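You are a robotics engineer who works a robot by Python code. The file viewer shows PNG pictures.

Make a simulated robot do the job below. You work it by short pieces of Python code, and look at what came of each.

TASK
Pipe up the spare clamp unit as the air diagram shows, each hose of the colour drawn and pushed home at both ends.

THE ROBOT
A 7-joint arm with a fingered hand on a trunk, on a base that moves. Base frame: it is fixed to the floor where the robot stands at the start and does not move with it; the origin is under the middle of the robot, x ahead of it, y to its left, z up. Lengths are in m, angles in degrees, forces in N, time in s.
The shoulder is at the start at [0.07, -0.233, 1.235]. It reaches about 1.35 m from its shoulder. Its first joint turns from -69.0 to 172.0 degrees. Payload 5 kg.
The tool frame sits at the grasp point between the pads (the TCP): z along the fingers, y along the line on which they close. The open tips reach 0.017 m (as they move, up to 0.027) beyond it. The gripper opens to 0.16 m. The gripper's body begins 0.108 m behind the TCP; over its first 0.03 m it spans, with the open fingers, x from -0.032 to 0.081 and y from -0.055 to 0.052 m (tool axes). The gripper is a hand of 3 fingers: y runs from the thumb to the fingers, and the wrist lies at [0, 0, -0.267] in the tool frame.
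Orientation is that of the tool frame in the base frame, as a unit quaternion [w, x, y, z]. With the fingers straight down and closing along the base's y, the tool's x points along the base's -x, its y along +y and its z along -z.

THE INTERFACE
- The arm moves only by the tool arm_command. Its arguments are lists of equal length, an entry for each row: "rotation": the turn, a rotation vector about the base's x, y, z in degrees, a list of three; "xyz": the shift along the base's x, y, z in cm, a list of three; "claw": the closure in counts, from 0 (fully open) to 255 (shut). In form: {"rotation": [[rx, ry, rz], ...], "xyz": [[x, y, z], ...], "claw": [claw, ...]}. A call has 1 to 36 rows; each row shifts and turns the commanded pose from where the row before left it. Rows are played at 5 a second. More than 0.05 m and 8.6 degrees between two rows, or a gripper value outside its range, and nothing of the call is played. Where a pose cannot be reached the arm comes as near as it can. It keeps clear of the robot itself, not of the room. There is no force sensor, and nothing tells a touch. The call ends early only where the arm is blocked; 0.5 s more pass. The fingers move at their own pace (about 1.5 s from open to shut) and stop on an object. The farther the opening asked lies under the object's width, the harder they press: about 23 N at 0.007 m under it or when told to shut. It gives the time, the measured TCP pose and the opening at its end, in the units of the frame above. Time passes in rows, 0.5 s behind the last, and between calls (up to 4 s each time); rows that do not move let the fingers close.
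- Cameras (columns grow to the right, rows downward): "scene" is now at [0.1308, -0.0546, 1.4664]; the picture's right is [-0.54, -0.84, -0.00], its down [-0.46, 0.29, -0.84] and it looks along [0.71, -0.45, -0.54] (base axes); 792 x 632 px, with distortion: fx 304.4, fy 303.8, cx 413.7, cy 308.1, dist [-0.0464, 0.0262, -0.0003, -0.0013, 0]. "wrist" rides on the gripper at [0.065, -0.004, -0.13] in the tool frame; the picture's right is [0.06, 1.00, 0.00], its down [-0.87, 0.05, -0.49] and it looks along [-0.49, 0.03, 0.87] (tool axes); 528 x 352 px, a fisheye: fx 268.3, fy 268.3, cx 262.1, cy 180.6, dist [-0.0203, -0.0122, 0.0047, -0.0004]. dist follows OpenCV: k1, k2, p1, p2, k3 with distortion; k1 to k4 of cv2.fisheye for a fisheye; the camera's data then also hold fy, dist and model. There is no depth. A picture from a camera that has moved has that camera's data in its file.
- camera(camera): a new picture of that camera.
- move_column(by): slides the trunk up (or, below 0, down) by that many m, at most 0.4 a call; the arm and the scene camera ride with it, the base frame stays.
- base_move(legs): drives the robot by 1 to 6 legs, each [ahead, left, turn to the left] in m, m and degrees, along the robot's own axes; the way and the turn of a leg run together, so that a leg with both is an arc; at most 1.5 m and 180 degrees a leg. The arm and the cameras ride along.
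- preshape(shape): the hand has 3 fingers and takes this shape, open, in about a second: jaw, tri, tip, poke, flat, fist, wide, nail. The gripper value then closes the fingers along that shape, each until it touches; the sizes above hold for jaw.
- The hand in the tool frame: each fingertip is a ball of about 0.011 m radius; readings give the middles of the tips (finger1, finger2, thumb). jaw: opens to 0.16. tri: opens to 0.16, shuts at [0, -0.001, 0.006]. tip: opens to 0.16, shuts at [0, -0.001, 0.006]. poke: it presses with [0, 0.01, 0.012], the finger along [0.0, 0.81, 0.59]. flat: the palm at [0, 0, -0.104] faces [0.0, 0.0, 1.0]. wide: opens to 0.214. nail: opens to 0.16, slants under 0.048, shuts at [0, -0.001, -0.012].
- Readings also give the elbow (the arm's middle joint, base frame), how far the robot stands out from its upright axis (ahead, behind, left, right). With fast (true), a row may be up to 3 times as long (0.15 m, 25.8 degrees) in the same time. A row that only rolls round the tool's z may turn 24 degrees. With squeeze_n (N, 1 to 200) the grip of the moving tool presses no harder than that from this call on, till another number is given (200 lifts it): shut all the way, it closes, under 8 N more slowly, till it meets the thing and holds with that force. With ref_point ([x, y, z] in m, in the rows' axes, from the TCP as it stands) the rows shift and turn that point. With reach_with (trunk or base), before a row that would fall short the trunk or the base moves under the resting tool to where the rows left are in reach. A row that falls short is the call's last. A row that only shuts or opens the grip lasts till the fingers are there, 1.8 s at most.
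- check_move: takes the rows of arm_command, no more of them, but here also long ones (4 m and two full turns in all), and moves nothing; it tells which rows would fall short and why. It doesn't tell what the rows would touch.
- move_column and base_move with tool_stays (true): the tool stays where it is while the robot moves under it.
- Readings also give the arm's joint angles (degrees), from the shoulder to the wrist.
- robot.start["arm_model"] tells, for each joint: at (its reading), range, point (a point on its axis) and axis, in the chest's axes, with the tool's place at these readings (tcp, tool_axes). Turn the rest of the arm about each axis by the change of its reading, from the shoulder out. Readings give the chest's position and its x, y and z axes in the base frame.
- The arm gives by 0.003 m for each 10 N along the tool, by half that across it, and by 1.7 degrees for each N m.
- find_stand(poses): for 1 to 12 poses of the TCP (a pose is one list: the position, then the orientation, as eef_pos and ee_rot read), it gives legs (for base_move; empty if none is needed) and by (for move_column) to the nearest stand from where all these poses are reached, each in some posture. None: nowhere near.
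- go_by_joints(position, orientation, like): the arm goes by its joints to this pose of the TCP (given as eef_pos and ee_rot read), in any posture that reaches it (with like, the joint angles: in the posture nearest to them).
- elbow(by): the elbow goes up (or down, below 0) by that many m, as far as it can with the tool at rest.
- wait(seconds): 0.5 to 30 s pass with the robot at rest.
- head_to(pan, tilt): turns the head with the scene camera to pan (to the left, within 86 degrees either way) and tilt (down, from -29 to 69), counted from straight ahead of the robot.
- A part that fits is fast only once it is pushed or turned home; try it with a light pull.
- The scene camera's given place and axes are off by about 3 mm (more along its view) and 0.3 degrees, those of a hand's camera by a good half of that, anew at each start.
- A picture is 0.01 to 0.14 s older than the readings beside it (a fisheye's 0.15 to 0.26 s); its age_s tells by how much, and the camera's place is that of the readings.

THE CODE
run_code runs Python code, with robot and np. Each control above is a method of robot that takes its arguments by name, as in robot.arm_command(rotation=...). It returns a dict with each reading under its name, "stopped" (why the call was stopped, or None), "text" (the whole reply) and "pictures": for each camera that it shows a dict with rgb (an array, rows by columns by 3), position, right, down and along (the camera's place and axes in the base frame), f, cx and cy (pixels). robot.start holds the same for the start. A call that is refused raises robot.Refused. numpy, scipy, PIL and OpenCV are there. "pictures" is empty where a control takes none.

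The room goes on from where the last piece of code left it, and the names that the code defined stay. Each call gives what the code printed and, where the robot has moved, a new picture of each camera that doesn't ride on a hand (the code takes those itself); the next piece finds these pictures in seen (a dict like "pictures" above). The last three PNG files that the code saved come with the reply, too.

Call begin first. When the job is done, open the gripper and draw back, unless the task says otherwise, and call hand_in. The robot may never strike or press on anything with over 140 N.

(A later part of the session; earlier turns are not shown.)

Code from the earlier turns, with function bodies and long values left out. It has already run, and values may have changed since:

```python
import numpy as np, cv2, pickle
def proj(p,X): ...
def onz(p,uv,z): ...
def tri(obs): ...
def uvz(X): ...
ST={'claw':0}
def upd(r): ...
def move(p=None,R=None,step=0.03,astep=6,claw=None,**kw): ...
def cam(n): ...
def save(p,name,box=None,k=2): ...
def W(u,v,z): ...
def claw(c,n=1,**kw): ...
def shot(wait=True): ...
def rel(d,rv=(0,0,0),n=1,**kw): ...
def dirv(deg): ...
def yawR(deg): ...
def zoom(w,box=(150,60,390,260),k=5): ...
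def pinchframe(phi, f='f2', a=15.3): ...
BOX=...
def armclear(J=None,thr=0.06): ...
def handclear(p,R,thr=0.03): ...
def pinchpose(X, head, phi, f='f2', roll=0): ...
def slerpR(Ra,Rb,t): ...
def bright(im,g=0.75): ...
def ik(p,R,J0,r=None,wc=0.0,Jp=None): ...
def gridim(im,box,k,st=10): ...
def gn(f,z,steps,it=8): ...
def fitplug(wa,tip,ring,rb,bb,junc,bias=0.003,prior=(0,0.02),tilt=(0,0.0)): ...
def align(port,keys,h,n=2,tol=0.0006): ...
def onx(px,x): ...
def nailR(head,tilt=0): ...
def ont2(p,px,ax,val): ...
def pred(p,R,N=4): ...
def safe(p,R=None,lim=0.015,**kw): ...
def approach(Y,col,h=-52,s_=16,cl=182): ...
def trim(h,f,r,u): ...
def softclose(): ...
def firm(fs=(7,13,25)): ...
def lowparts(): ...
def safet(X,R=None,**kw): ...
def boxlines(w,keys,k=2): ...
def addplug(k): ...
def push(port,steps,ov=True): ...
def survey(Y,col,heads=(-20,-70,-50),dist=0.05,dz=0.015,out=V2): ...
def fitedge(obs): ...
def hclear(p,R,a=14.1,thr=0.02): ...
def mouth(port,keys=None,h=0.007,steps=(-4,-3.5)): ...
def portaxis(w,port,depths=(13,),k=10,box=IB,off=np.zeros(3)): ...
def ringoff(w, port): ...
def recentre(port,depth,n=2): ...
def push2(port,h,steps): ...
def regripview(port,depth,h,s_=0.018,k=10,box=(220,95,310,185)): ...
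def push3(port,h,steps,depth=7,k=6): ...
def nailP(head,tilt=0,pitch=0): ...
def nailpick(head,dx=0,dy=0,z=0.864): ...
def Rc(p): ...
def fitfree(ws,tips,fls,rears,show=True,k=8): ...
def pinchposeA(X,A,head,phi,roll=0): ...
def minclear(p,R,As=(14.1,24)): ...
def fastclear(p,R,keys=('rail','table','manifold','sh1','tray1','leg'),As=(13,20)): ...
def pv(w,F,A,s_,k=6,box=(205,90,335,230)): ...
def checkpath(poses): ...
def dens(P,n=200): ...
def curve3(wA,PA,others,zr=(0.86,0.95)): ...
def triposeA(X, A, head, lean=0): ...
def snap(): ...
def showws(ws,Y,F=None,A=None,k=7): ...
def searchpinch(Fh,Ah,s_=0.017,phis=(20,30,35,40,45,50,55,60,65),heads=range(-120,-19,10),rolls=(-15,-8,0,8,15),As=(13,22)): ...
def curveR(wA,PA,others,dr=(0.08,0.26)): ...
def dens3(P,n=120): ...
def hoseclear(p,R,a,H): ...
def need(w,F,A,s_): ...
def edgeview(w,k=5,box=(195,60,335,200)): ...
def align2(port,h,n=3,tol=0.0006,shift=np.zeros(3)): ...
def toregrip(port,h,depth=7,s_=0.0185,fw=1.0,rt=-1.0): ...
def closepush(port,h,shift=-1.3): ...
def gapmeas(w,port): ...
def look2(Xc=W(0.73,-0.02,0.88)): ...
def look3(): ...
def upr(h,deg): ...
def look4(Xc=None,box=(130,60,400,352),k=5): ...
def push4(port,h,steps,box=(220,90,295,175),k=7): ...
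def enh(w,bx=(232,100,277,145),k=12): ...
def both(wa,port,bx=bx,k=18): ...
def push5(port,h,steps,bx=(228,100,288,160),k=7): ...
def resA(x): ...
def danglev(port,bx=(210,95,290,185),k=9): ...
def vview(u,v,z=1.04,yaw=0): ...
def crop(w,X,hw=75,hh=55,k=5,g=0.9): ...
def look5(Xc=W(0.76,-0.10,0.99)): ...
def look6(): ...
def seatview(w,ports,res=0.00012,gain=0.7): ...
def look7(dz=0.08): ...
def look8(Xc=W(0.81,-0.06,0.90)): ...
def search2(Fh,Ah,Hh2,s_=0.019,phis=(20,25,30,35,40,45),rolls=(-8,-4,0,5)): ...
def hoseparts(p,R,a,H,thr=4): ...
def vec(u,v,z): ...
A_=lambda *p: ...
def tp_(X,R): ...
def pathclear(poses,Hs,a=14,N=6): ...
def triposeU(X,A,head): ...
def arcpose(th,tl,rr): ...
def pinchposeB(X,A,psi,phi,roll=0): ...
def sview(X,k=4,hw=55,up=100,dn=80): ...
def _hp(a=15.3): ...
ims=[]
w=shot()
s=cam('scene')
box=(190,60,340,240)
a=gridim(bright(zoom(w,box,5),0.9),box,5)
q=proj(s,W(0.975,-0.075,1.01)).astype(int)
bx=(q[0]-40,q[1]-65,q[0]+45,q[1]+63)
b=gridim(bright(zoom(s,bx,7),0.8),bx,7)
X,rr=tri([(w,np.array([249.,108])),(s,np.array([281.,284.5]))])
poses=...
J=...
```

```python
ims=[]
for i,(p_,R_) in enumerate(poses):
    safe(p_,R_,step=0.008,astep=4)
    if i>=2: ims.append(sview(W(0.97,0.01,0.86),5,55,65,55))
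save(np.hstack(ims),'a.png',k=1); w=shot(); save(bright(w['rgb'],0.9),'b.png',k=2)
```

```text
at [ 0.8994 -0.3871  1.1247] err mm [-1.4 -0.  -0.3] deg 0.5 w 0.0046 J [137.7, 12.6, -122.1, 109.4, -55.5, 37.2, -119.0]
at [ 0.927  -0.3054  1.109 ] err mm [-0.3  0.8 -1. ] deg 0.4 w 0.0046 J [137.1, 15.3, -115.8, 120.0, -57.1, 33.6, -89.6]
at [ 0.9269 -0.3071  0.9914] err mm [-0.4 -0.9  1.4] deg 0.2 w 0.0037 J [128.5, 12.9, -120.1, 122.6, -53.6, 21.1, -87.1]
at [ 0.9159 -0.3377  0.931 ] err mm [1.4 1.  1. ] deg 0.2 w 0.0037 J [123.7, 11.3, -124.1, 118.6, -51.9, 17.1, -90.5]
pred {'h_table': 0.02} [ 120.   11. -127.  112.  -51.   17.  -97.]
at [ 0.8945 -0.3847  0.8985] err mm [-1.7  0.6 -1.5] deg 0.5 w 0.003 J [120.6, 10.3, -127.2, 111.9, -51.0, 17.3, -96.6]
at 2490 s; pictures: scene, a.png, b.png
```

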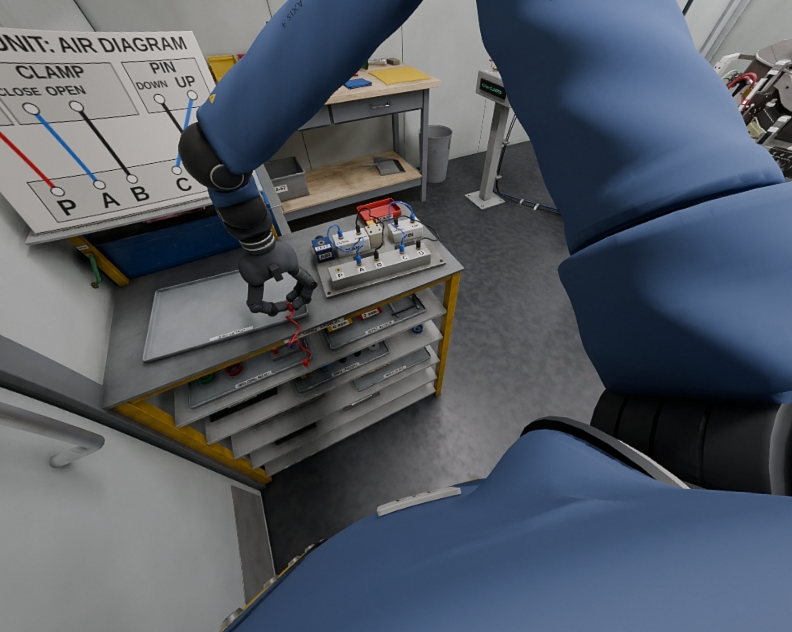

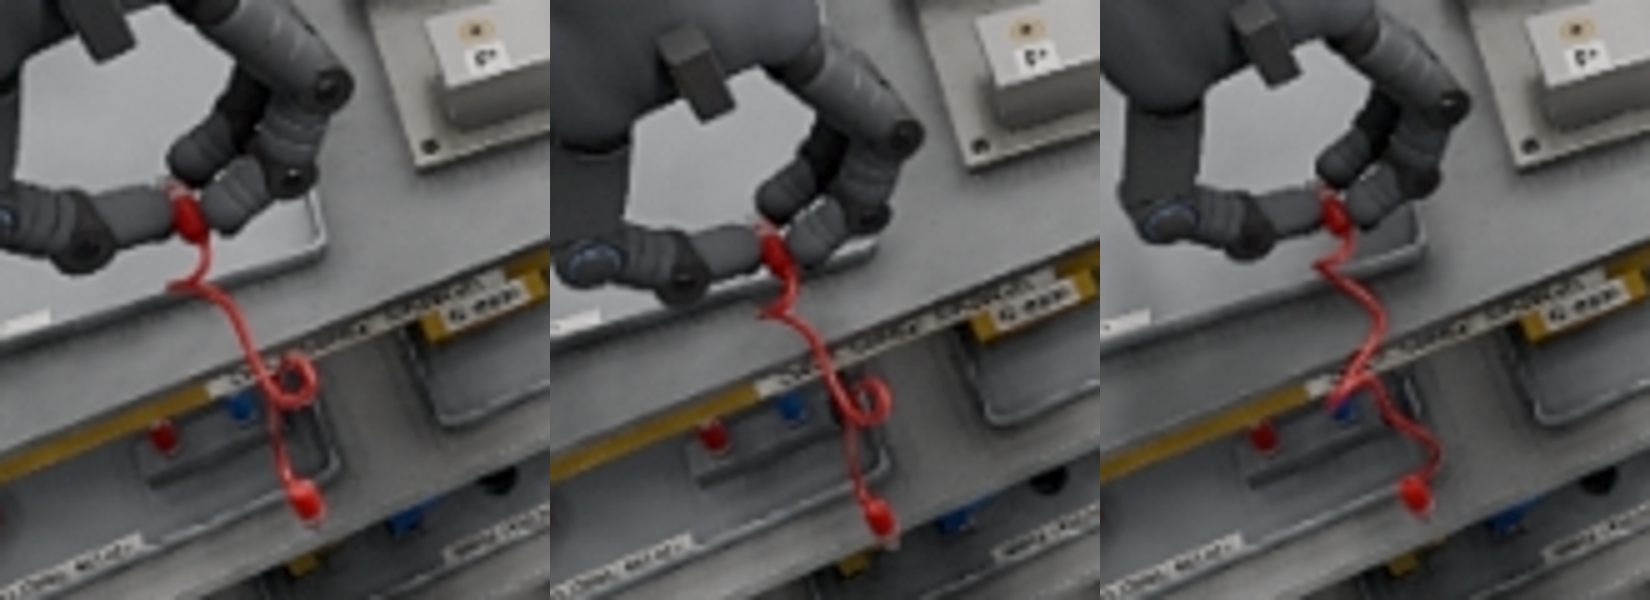

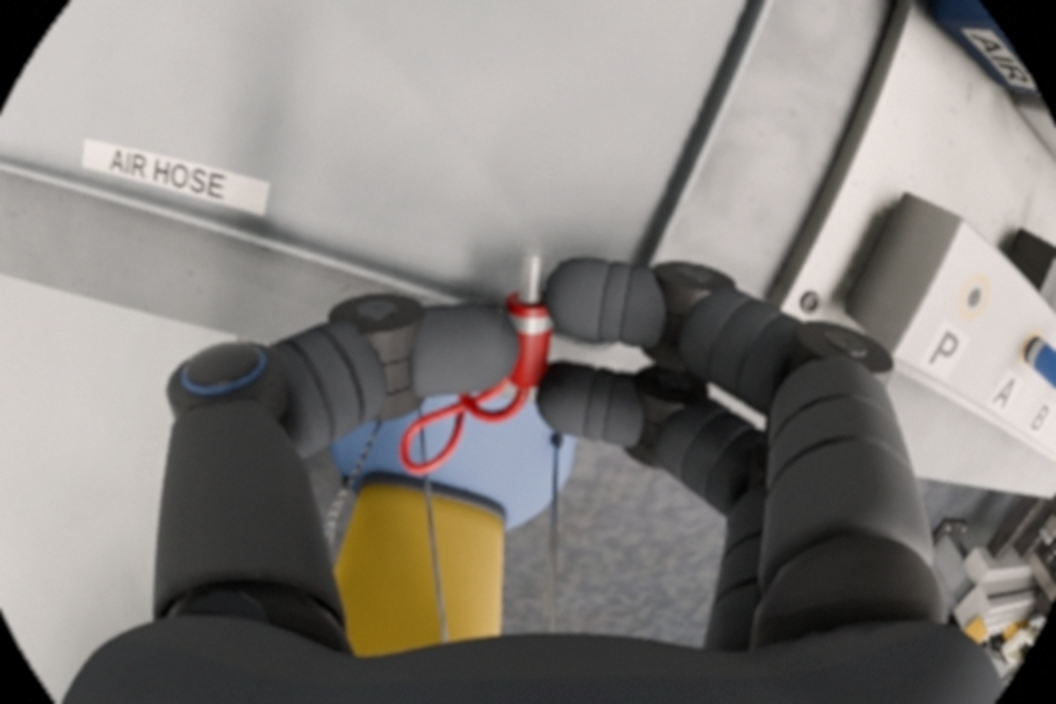

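```python
ims=[]
for X in (W(0.987,-0.055,0.893),W(0.99,-0.06,0.878)):
    move(X,yawR(195),step=0.005); ims.append(sview(W(0.97,0.0,0.84),7,55,55,50))
save(np.hstack(ims),'a.png',k=1); w=shot(); save(bright(w['rgb'],0.9),'b.png',k=2); print(w['tips'])
```

```text
at [ 0.8983 -0.4137  0.8941] err mm [ 0.1 -0.8  1.1] deg 0.2 w 0.003 J [119.4, 8.6, -127.3, 107.9, -51.4, 18.2, -97.8]
at [ 0.8987 -0.4194  0.8763] err mm [-0.4 -0.7 -1.7] deg 0.4 w 0.003 J [117.9, 8.4, -127.8, 107.1, -50.7, 17.0, -98.3]
[[ 0.0148  0.0135 -0.011 ]
 [-0.0149  0.0129 -0.0115]
 [ 0.0004 -0.0157 -0.0131]]
at 2494 s; pictures: scene, a.png, b.png
```

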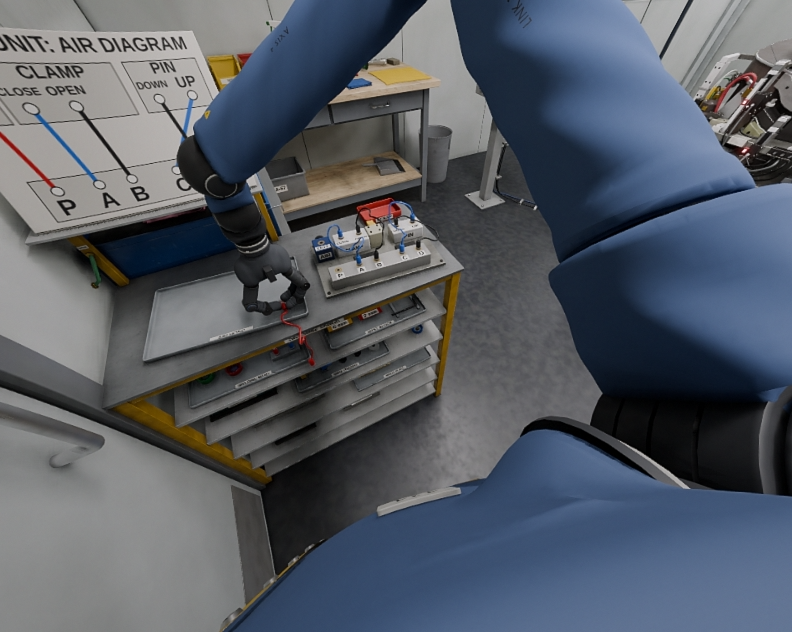

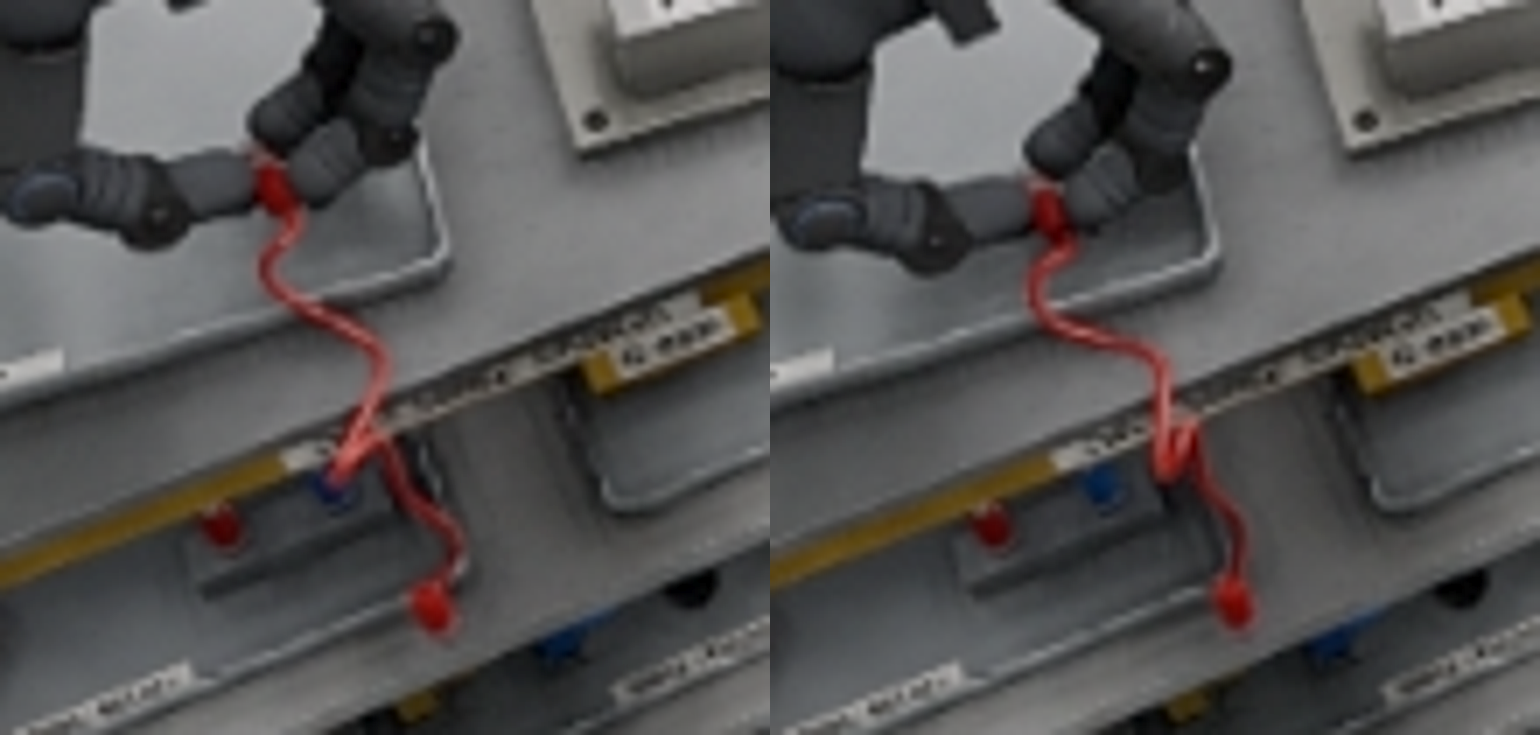

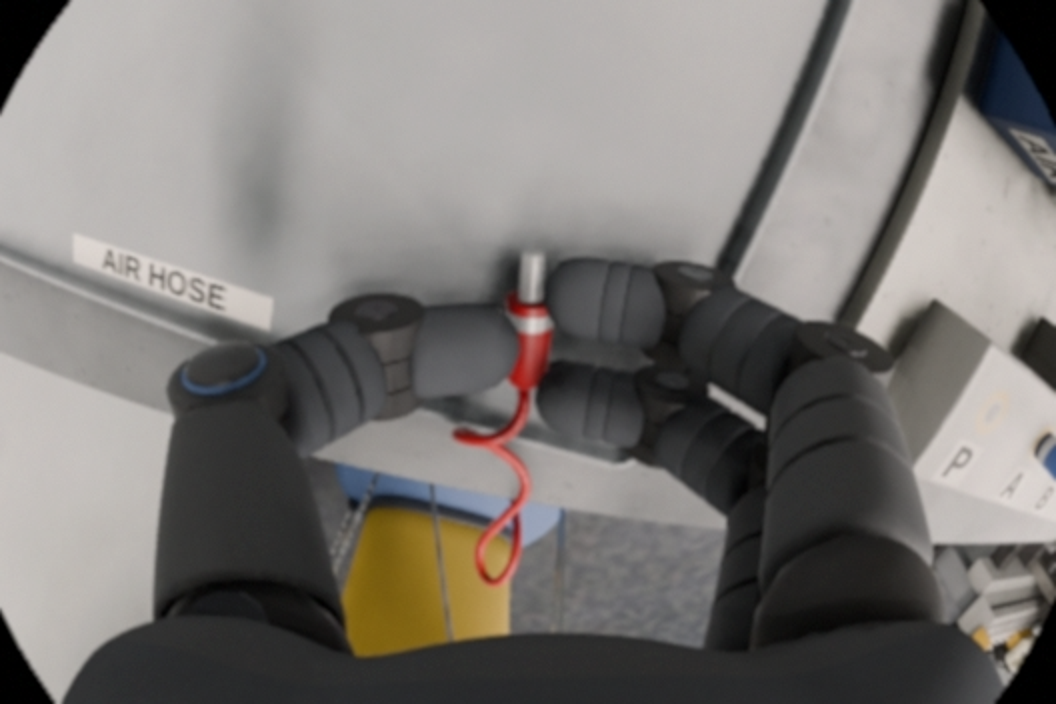

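```python
rel([0,0,0.8675-ST['p'][2]],n=4); w0=shot(); claw(255,squeeze_n=3)
claw(236,n=3); robot.wait(seconds=1); w1=shot(); a=sview(W(0.97,0.0,0.84),7,55,55,50)
claw(228,n=2); robot.wait(seconds=2); w2=shot(); b=sview(W(0.97,0.0,0.84),7,55,55,50)
save(np.hstack([bright(zoom(w_,(190,100,340,310),3),0.9) for w_ in (w0,w1,w2)]),'a.png',k=1); save(np.hstack([a,b]),'b.png',k=1)
```

```text
claw 255 w 0.0042 [[0.0148, 0.0135, -0.011], [-0.0149, 0.0129, -0.0115], [0.0004, -0.0157, -0.0131]]
claw 236 w 0.0113 [[0.0151, 0.0153, -0.0117], [-0.0154, 0.0172, -0.0113], [0.0003, -0.0177, -0.0128]]
claw 228 w 0.0166 [[0.0146, 0.0188, -0.0116], [-0.0159, 0.0189, -0.0119], [0.001, -0.02, -0.0127]]
at 2503 s; pictures: scene, a.png, b.png
```

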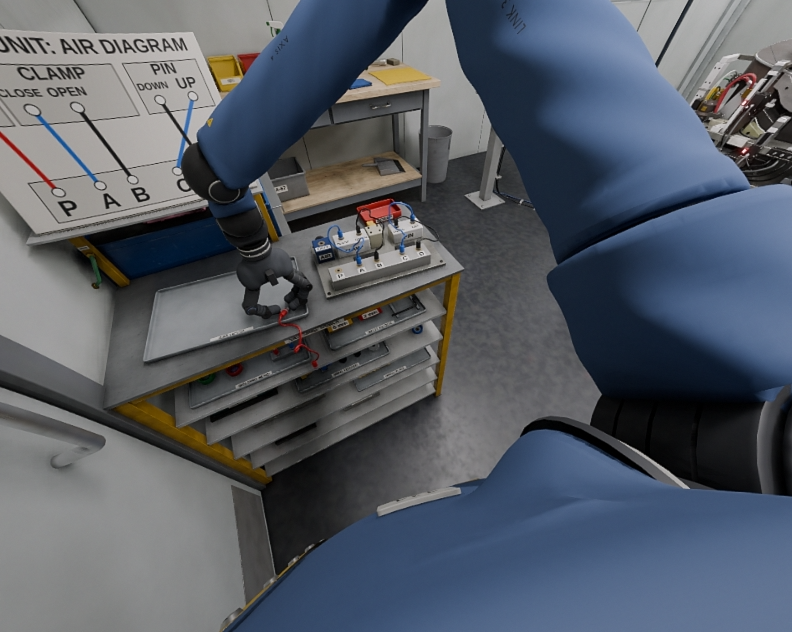

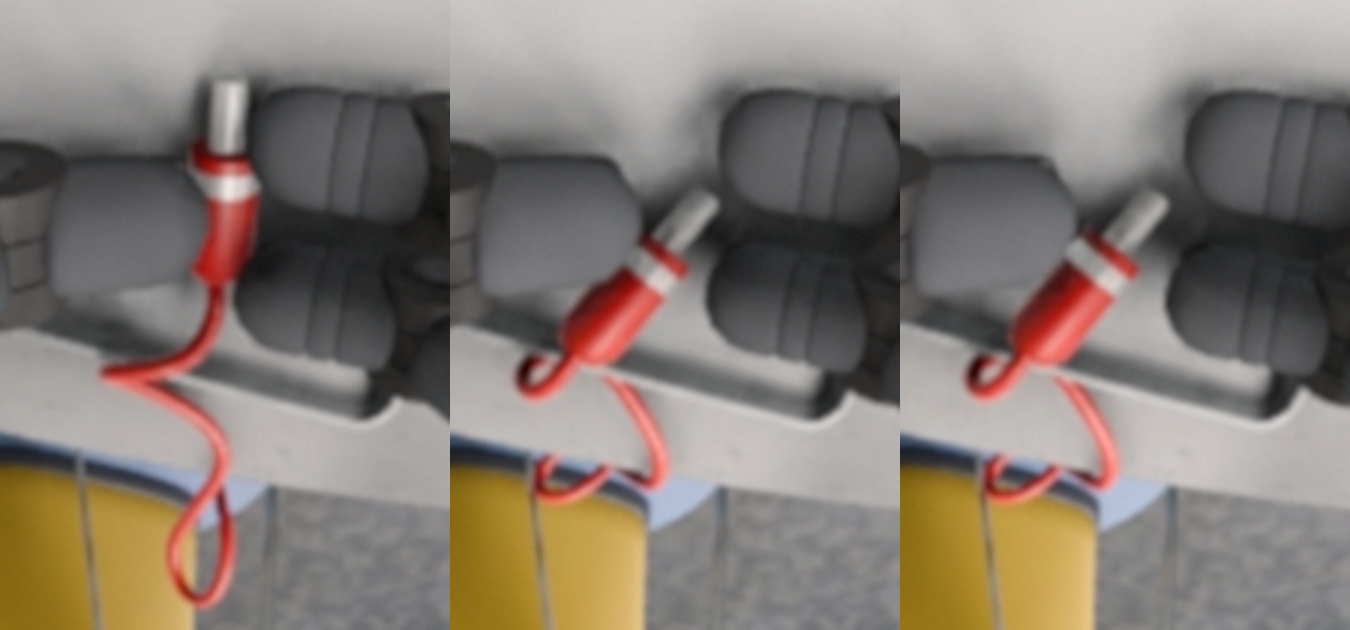

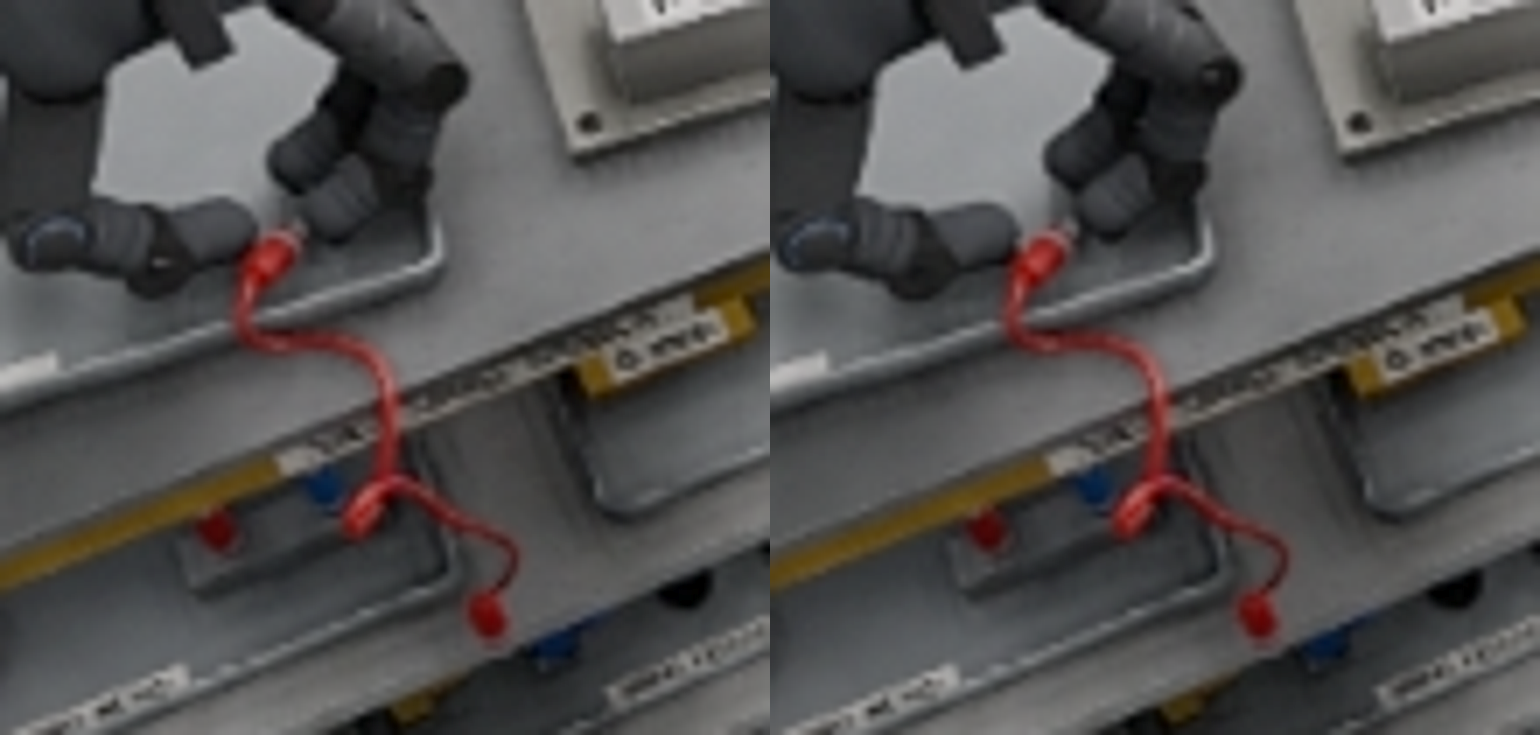

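```python
upd(robot.arm_command(rotation=[[0,0,0]]*3,xyz=[[0,0,0.1]]*3,claw=[222,214,206])); ST['claw']=206
w1=shot()
rel(ST['R'][:,0]*0.012+[0,0,0.01],n=4); rel([0,0,0.05],n=6); robot.wait(seconds=2); w2=shot()
save(np.hstack([bright(zoom(w_,(170,80,360,310),3),0.9) for w_ in (w1,w2)]),'a.png',k=1); save(sview(W(0.97,0.0,0.84),7,55,55,50),'b.png',k=1)
```

```text
at 2510 s; pictures: scene, a.png, b.png
```

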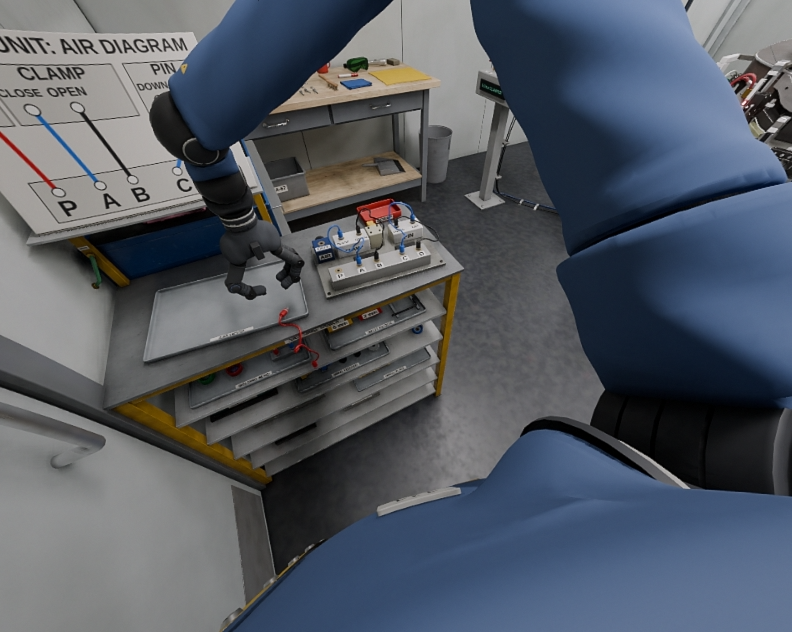

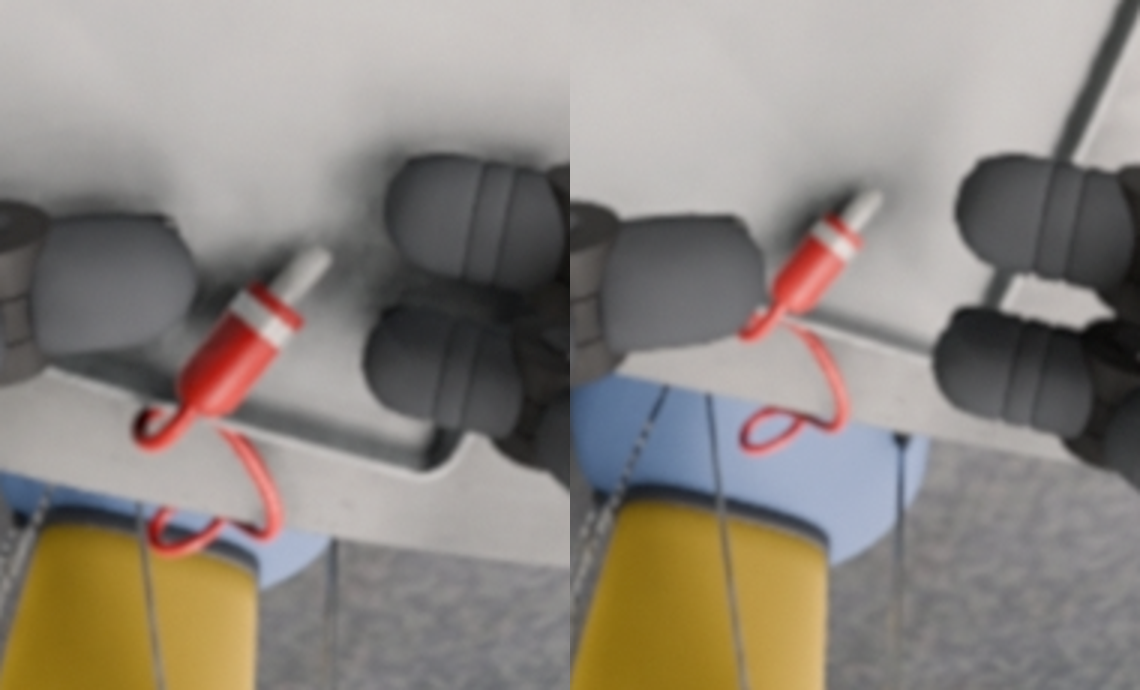

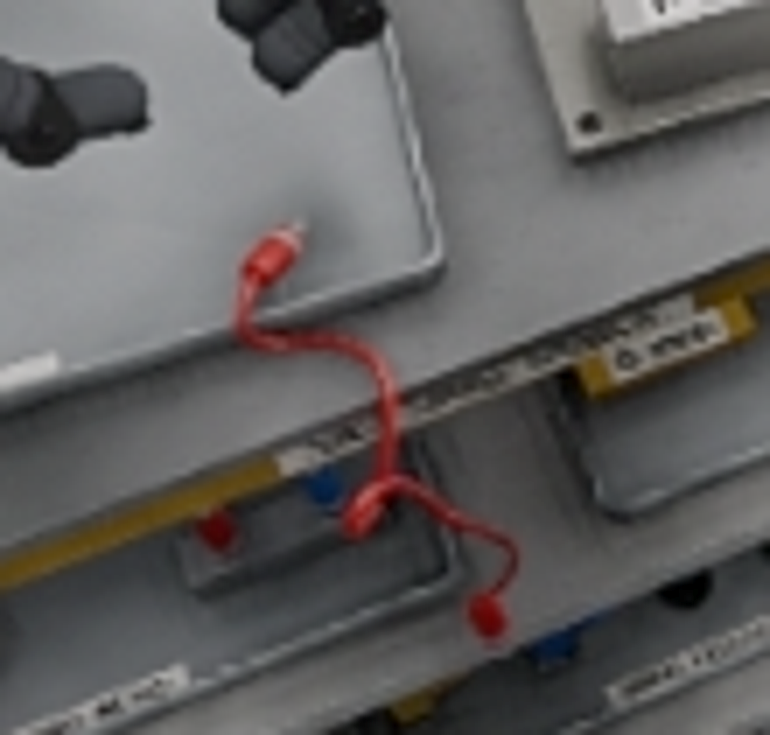

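```python
safe(W(0.97,-0.05,0.99),yawR(170),step=0.015)
r=upd(robot.preshape(shape='tip')); claw(175,squeeze_n=4)
safe(W(0.93,0.02,0.99),yawR(95),step=0.02); safe(W(0.90,0.07,0.98),yawR(15),step=0.02)
r=upd(robot.move_column(by=0.10,tool_stays=True)); print(r['stopped'],r['joint angles'],r['trunk travel left (down, up)'],armclear(thr=0.1))
PHI=45; c,e,l,n=pinchframe(PHI,'f1')
Y=W(0.96,0.02,0.735)
pS,RS=pinchpose(Y-dirv(-55)*0.09+[0,0,0.015],-55,PHI,'f1')
poses=[(W(0.895,0.10,0.86),slerpR(yawR(15),RS,0.35)),(pS,RS)]
print(checkpath(poses))
for p_,R_ in poses: safe(p_,R_,step=0.02)
w1=shot(); save(bright(w1['rgb'],0.7),'a.png',k=2)
s=cam('scene'); q=proj(s,W(0.96,0.01,0.80)).astype(int); bx=(q[0]-45,q[1]-50,q[0]+45,q[1]+40); save(gridim(bright(zoom(s,bx,9),0.8),bx,9),'b.png',k=1)
```

```text
at [ 0.8824 -0.4031  0.9892] err mm [-1.8 -1.1 -0.8] deg 0.3 w 0.0282 J [124.6, 13.1, -122.1, 109.5, -57.7, 24.2, -75.1]
claw 175 w 0.0508 [[0.0153, 0.0363, 0.0056], [-0.0146, 0.0346, 0.0057], [0.0001, -0.0377, 0.005]]
at [ 0.8742 -0.3229  0.9893] err mm [ 1.6 -0.7 -0.7] deg 0.2 w 0.0508 J [121.3, 20.5, -113.9, 120.6, -64.7, 19.0, 4.4]
at [ 0.8642 -0.2624  0.9804] err mm [1.2 2.3 0.4] deg 0.3 w 0.0508 J [118.6, 24.7, -109.7, 128.5, -68.7, 15.5, 88.7]
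None [111.1, 22.9, -114.8, 127.8, -65.7, 5.3, 88.2] [-0.73, 0.21] {}
every row is in reach
at [ 0.8687 -0.2363  0.8596] err mm [-0.7 -1.3 -0.4] deg 0.1 w 0.0508 J [98.2, 26.8, -121.1, 134.4, -57.5, -27.4, 88.7]
at [ 0.8795 -0.247   0.7584] err mm [ 2.6  0.6 -0.3] deg 0.4 w 0.0508 J [66.8, 44.0, -124.4, 131.8, 14.1, -58.6, 13.0]
at 2527 s; pictures: scene, a.png, b.png
```

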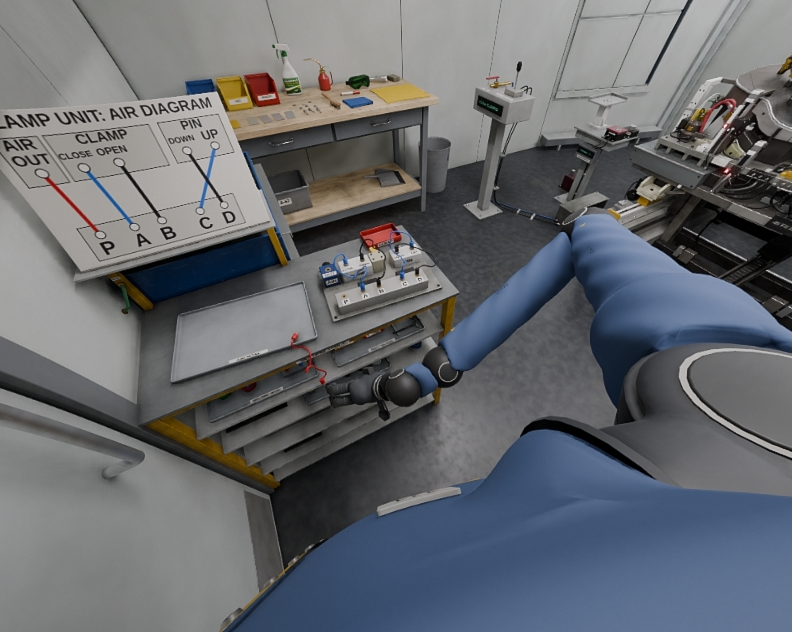

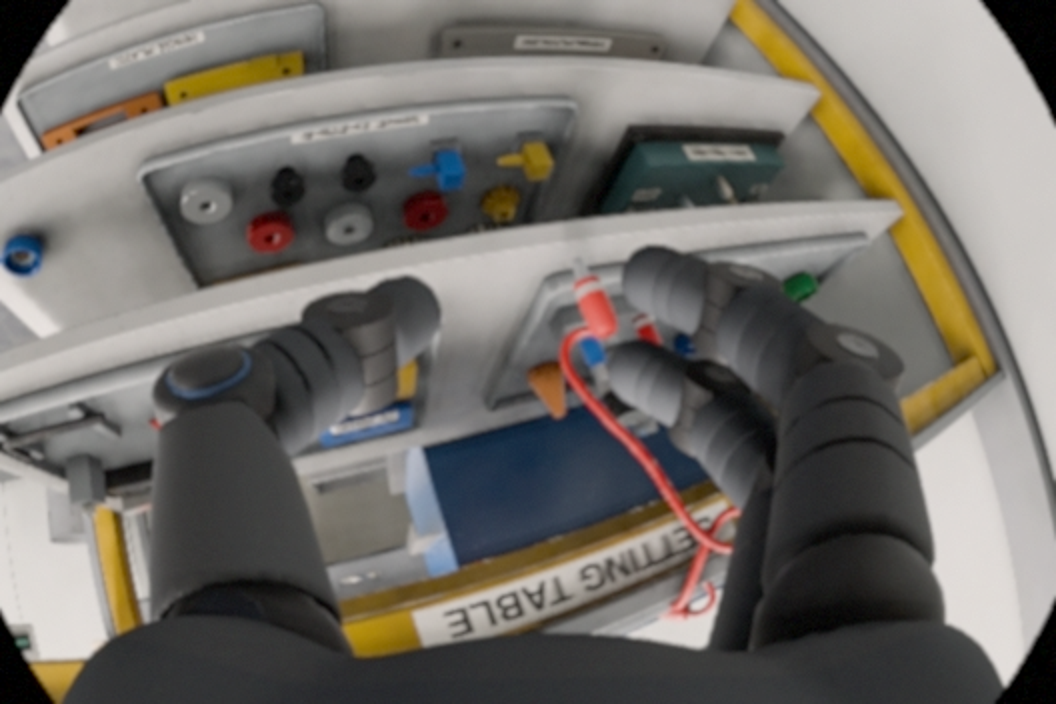

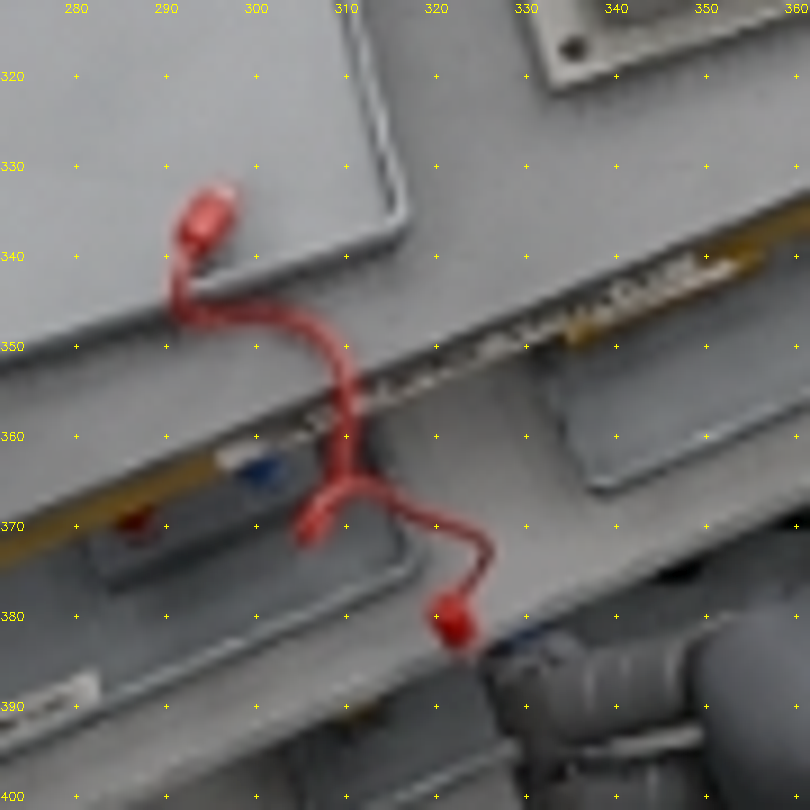

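```python
Y,rr=tri([(w1,np.array([297.,154.])),(s,np.array([321.8,380.3]))]); print(uvz(Y),rr)
for hh in (-85,-25):
    print(checkpath([pinchpose(Y-dirv(hh)*0.06+[0,0,0.012],hh,PHI,'f1')]))
ws=survey(Y,'red',heads=(-85,-25,-58),dist=0.06,dz=0.012)
showws(ws,Y)
ims=[]
for w_ in ws:
    box=(220,150,400,350); ims.append(gridim(bright(zoom(w_,box,3),0.6),box,3))
save(np.hstack(ims),'b.png',k=1)
```

```text
[0.9713 0.0292 0.7293] [array([-1.7,  1.4]), array([-0.4,  0.6])]
every row is in reach
every row is in reach
at [ 0.9288 -0.2719  0.7515] err mm [ 0.5 -0.3  1.4] deg 0.4 w 0.0508 J [74.1, 13.7, -142.8, 126.0, 58.4, -95.0, 18.2]
at [ 0.871  -0.2896  0.7493] err mm [-0.8 -1.4 -0.8] deg 0.5 w 0.0509 J [63.9, 50.8, -106.9, 121.9, -14.9, -22.9, 4.8]
at [ 0.9007 -0.2729  0.751 ] err mm [-0.1 -1.4  0.9] deg 0.3 w 0.0509 J [51.3, 44.1, -104.7, 129.3, 6.8, -62.2, 9.2]
at 2535 s; pictures: scene, a.png, b.png
```

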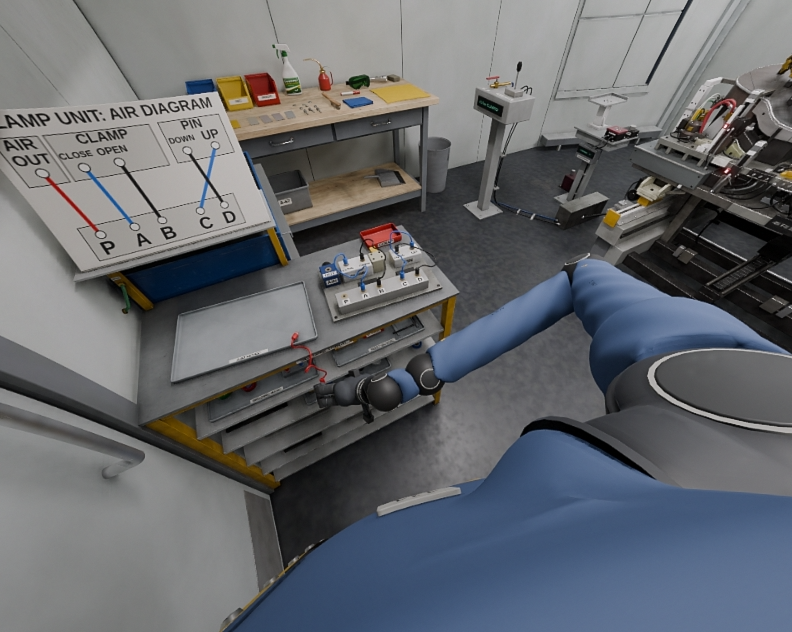

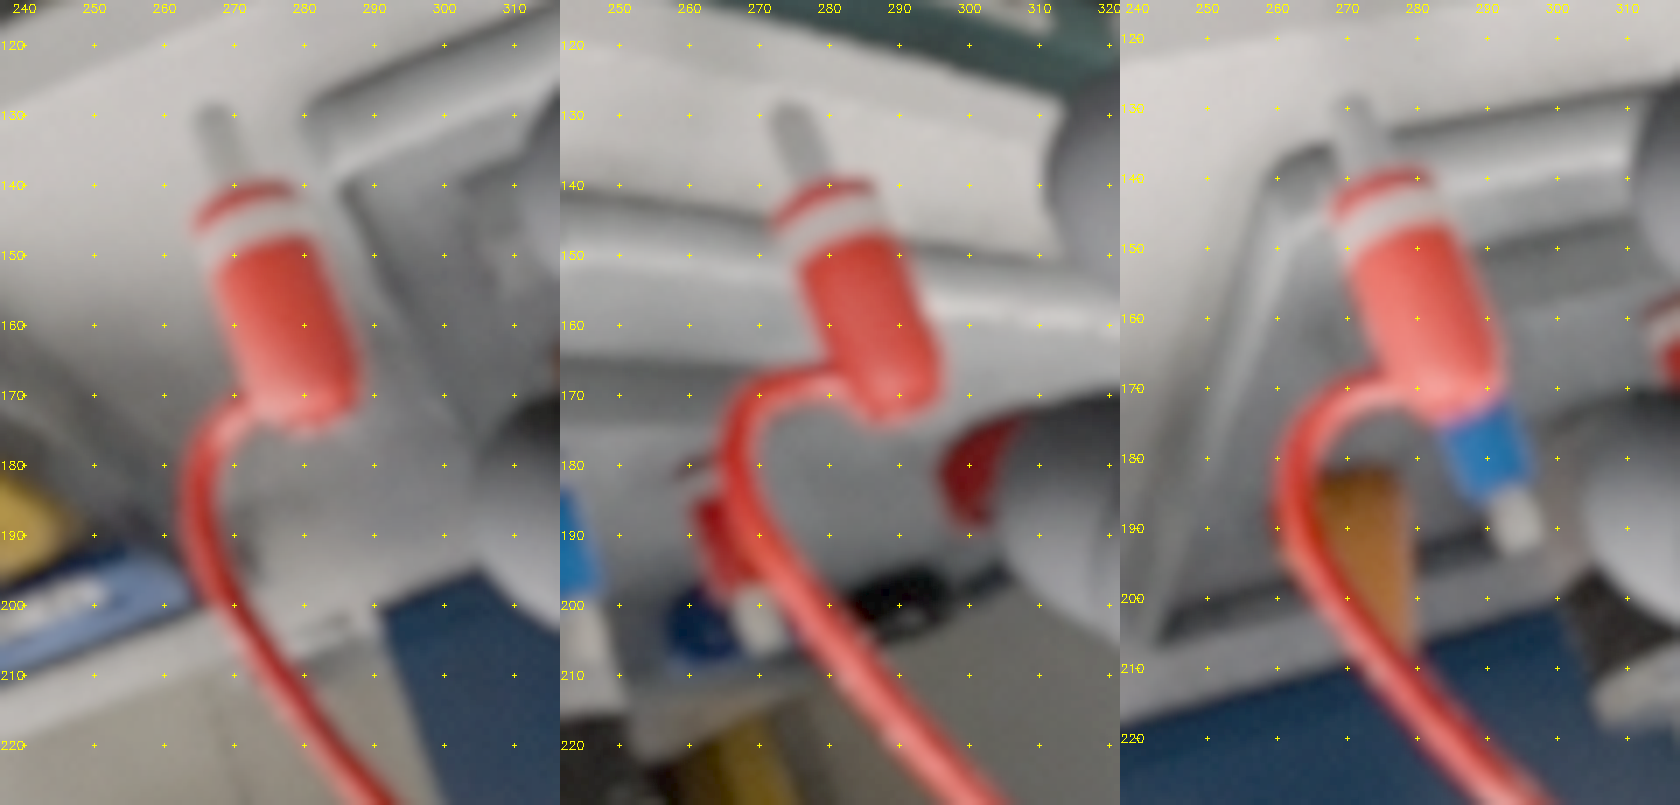

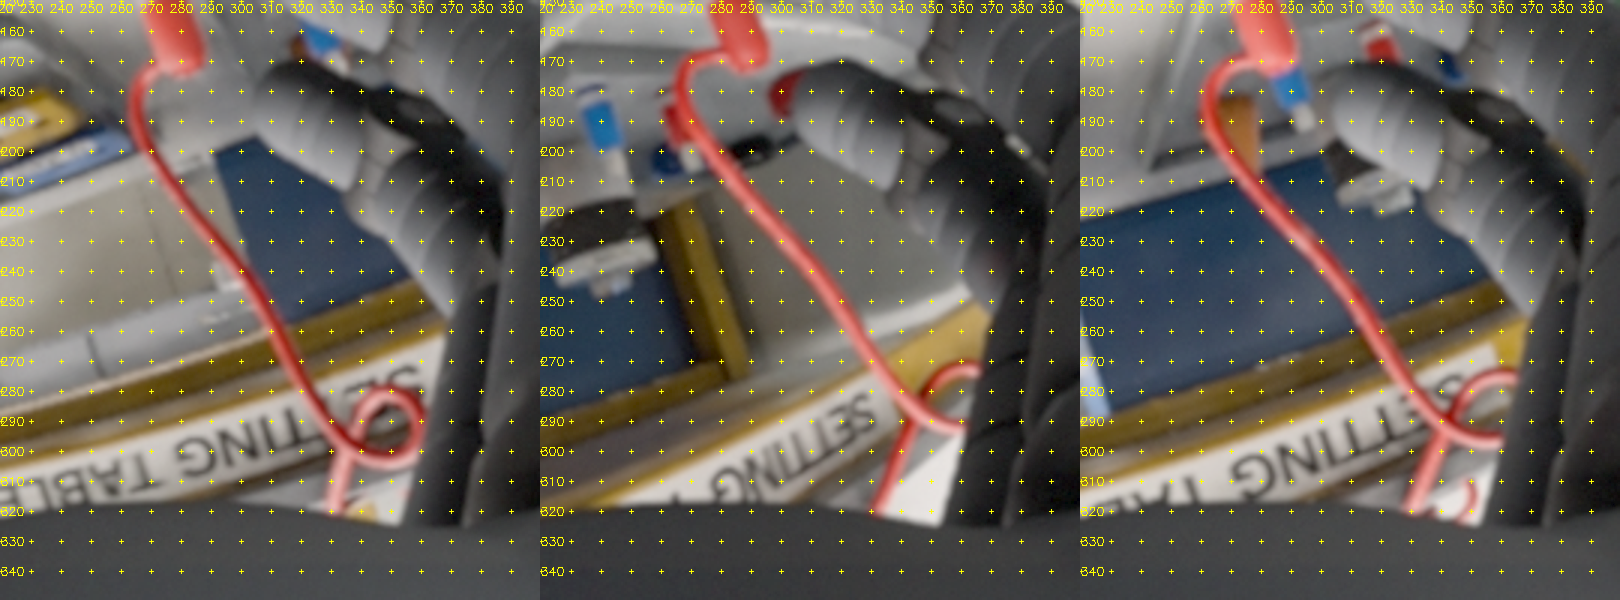

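```python
Fh,Ah=fitfree(ws,[(267,129.7),(274.3,129.7),(270.3,129.7)],[(271.8,143.5),(279.3,143),(275.3,142.5)],[(281,172),(289.5,171.5),(285,171.5)])
Q0=A_((276,171),(271,172),(267,177),(264.7,184),(265.5,192),(269,201),(276,212),(286,225),(297,238),(307,254),(316,272),(324,287),(334,297),(345,303),(355,302),(360,293),(357,283),(349,280),(341,285),(336,297),(333,310),(331,320))
Q1=A_((283,168),(276,168),(270,171),(266.7,177),(267.5,185),(272,194),(280,205),(290,218),(302,231),(314,244),(324,259),(334,274),(343,286),(352,291),(362,292),(371,287),(371,277),(362,273),(353,277),(345,289),(338,305),(332,321))
Q2=A_((279,170),(272,170),(266,173),(262.5,179),(262,187),(266,197),(274,208),(284,221),(296,233),(307,247),(317,263),(327,279),(337,290),(348,296),(359,297),(368,291),(368,280),(359,275),(350,279),(342,291),(335,306),(330,320))
Hh=curveR(ws[0],Q0,[(ws[1],Q1),(ws[2],Q2)]); Hh2=dens3(Hh)
```

```text
T [0.9721 0.0325 0.703 ] [array([ 0.5, -0.1]), array([ 0.4, -0.2]), array([-0.7,  0.2])] 
F [0.9719 0.0324 0.7157] [array([ 0.5, -0.4]), array([ 0.5, -0.4]), array([-0.8,  0.7])] 
B [0.971  0.0321 0.7411] [array([0.8, 0.2]), array([ 0.4, -0.6]), array([-0.9,  0.3])] 0.03815126058068809
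F [0.972  0.0321 0.7154] [ 0.9716 -0.0425  0.7154] A [ 0.0444 -0.0092 -0.999 ] tilt 2.59746880526897 rms 0.5152754609385852
[276. 171.] [0.967  0.0285 0.7374] 0.6
[271. 172.] [0.9628 0.0256 0.7357] 0.7
[267. 177.] [0.9584 0.0236 0.7378] 0.6
[264.7 184. ] [0.9546 0.0216 0.742 ] 1.0
[265.5 192. ] [0.9531 0.021  0.7484] 1.5
[269. 201.] [0.9536 0.022  0.7565] 1.5
[276. 212.] [0.9562 0.0242 0.7671] 1.7
[286. 225.] [0.9604 0.0266 0.7795] 1.2
[297. 238.] [0.9652 0.0293 0.7917] 0.7
[307. 254.] [0.9684 0.0328 0.8054] 0.8
[316. 272.] [0.9704 0.0354 0.8198] 0.6
[324. 287.] [0.9724 0.0383 0.8316] 0.8
[334. 297.] [0.9768 0.0409 0.8406] 0.5
[345. 303.] [0.9824 0.0463 0.8462] 0.6
[355. 302.] [0.9891 0.0457 0.8483] 0.4
[360. 293.] [0.9934 0.0529 0.8419] 1.5
[357. 283.] [0.994  0.0481 0.8356] 1.1
[349. 280.] [0.9902 0.0411 0.8327] 3.0
[341. 285.] [0.9837 0.0453 0.8334] 0.5
[336. 297.] [0.9781 0.0405 0.8411] 0.3
[333. 310.] [0.9732 0.0277 0.8527] 0.7
[331. 320.] [0.9695 0.0237 0.861 ] 1.4
at 2535 s; pictures: a.png
```

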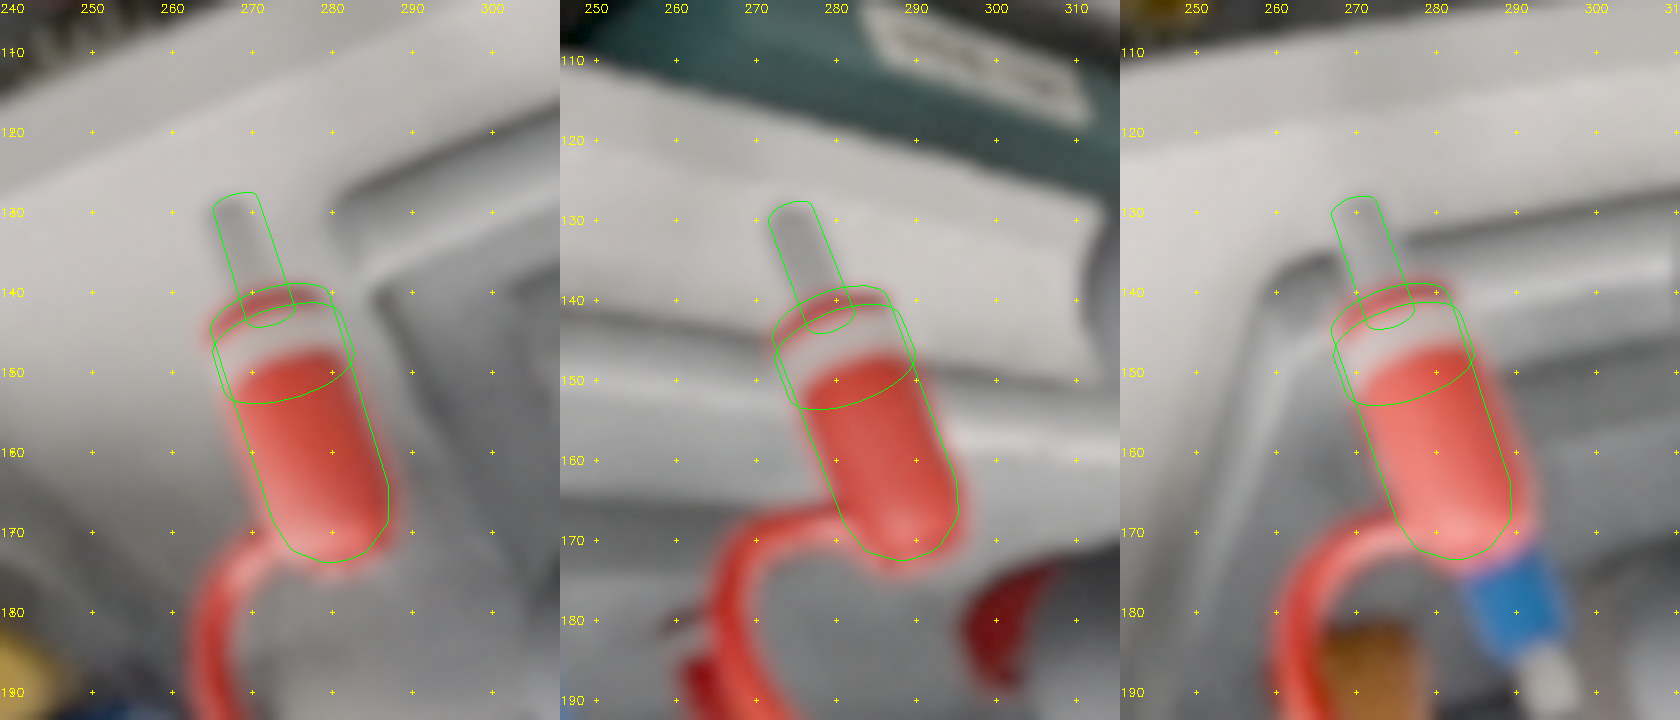

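```python
Hh2=dens3(np.vstack([Hh,W(0.968,0.012,0.868)]))
for phi in (27,32,37,42):
    out=[]
    for head in range(-190,-89,10):
        for roll in (-10,-5,0):
            p_,R_=pinchposeA(Fh-Ah*0.019,Ah,head,phi,roll)
            oc=fastclear(p_,R_,('rail','table','sh1','tray1'),(13,22,32))
            hc=min(hoseclear(p_,R_,a,Hh2) for a in (17,22,32))
            out.append((round(min(float(hc[0]),oc-4),1),float(hc[0]),hc[1],round(float(oc),1),head,roll))
    print(phi,sorted(out)[::-1][:5])
```

```text
27 [(np.float64(-5.1), -1.6, 'f2b', -1.1, -90, -10), (np.float64(-6.2), -1.6, 'f2prox', -2.2, -90, -5), (np.float64(-9.1), 1.8, 'ttip', -5.1, -100, -10), (np.float64(-9.2), -1.6, 'f2prox', -5.2, -90, 0), (np.float64(-9.6), -0.5, 'f2b', -5.6, -100, 0)]
32 [(np.float64(-2.9), -0.8, 'f2prox', 1.1, -90, -10), (np.float64(-5.1), -1.7, 'f2prox', -1.1, -90, -5), (np.float64(-5.9), 1.6, 'f2b', -1.9, -100, -10), (np.float64(-7.0), -0.8, 'f2b', -3.0, -90, 0), (np.float64(-7.8), -1.0, 'f2b', -3.8, -100, -5)]
37 [(-0.6, -0.6, 'ttip', 4.3, -90, -10), (np.float64(-2.4), -0.5, 'f2prox', 1.6, -90, -5), (np.float64(-4.0), -1.2, 'f2prox', 0.0, -90, 0), (np.float64(-4.5), 1.7, 'ttip', -0.5, -100, -10), (np.float64(-6.6), 3.9, 'ttip', -2.6, -110, -10)]
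42 [(-0.0, -0.0, 'ttip', 5.6, -90, 0), (-0.4, -0.4, 'ttip', 6.8, -90, -5), (-0.9, -0.9, 'ttip', 8.8, -90, -10), (np.float64(-1.7), 1.6, 'ttip', 2.3, -100, -10), (np.float64(-3.9), 1.9, 'ttip', 0.1, -100, -5)]
at 2535 s; pictures: none, as the robot has not moved
```

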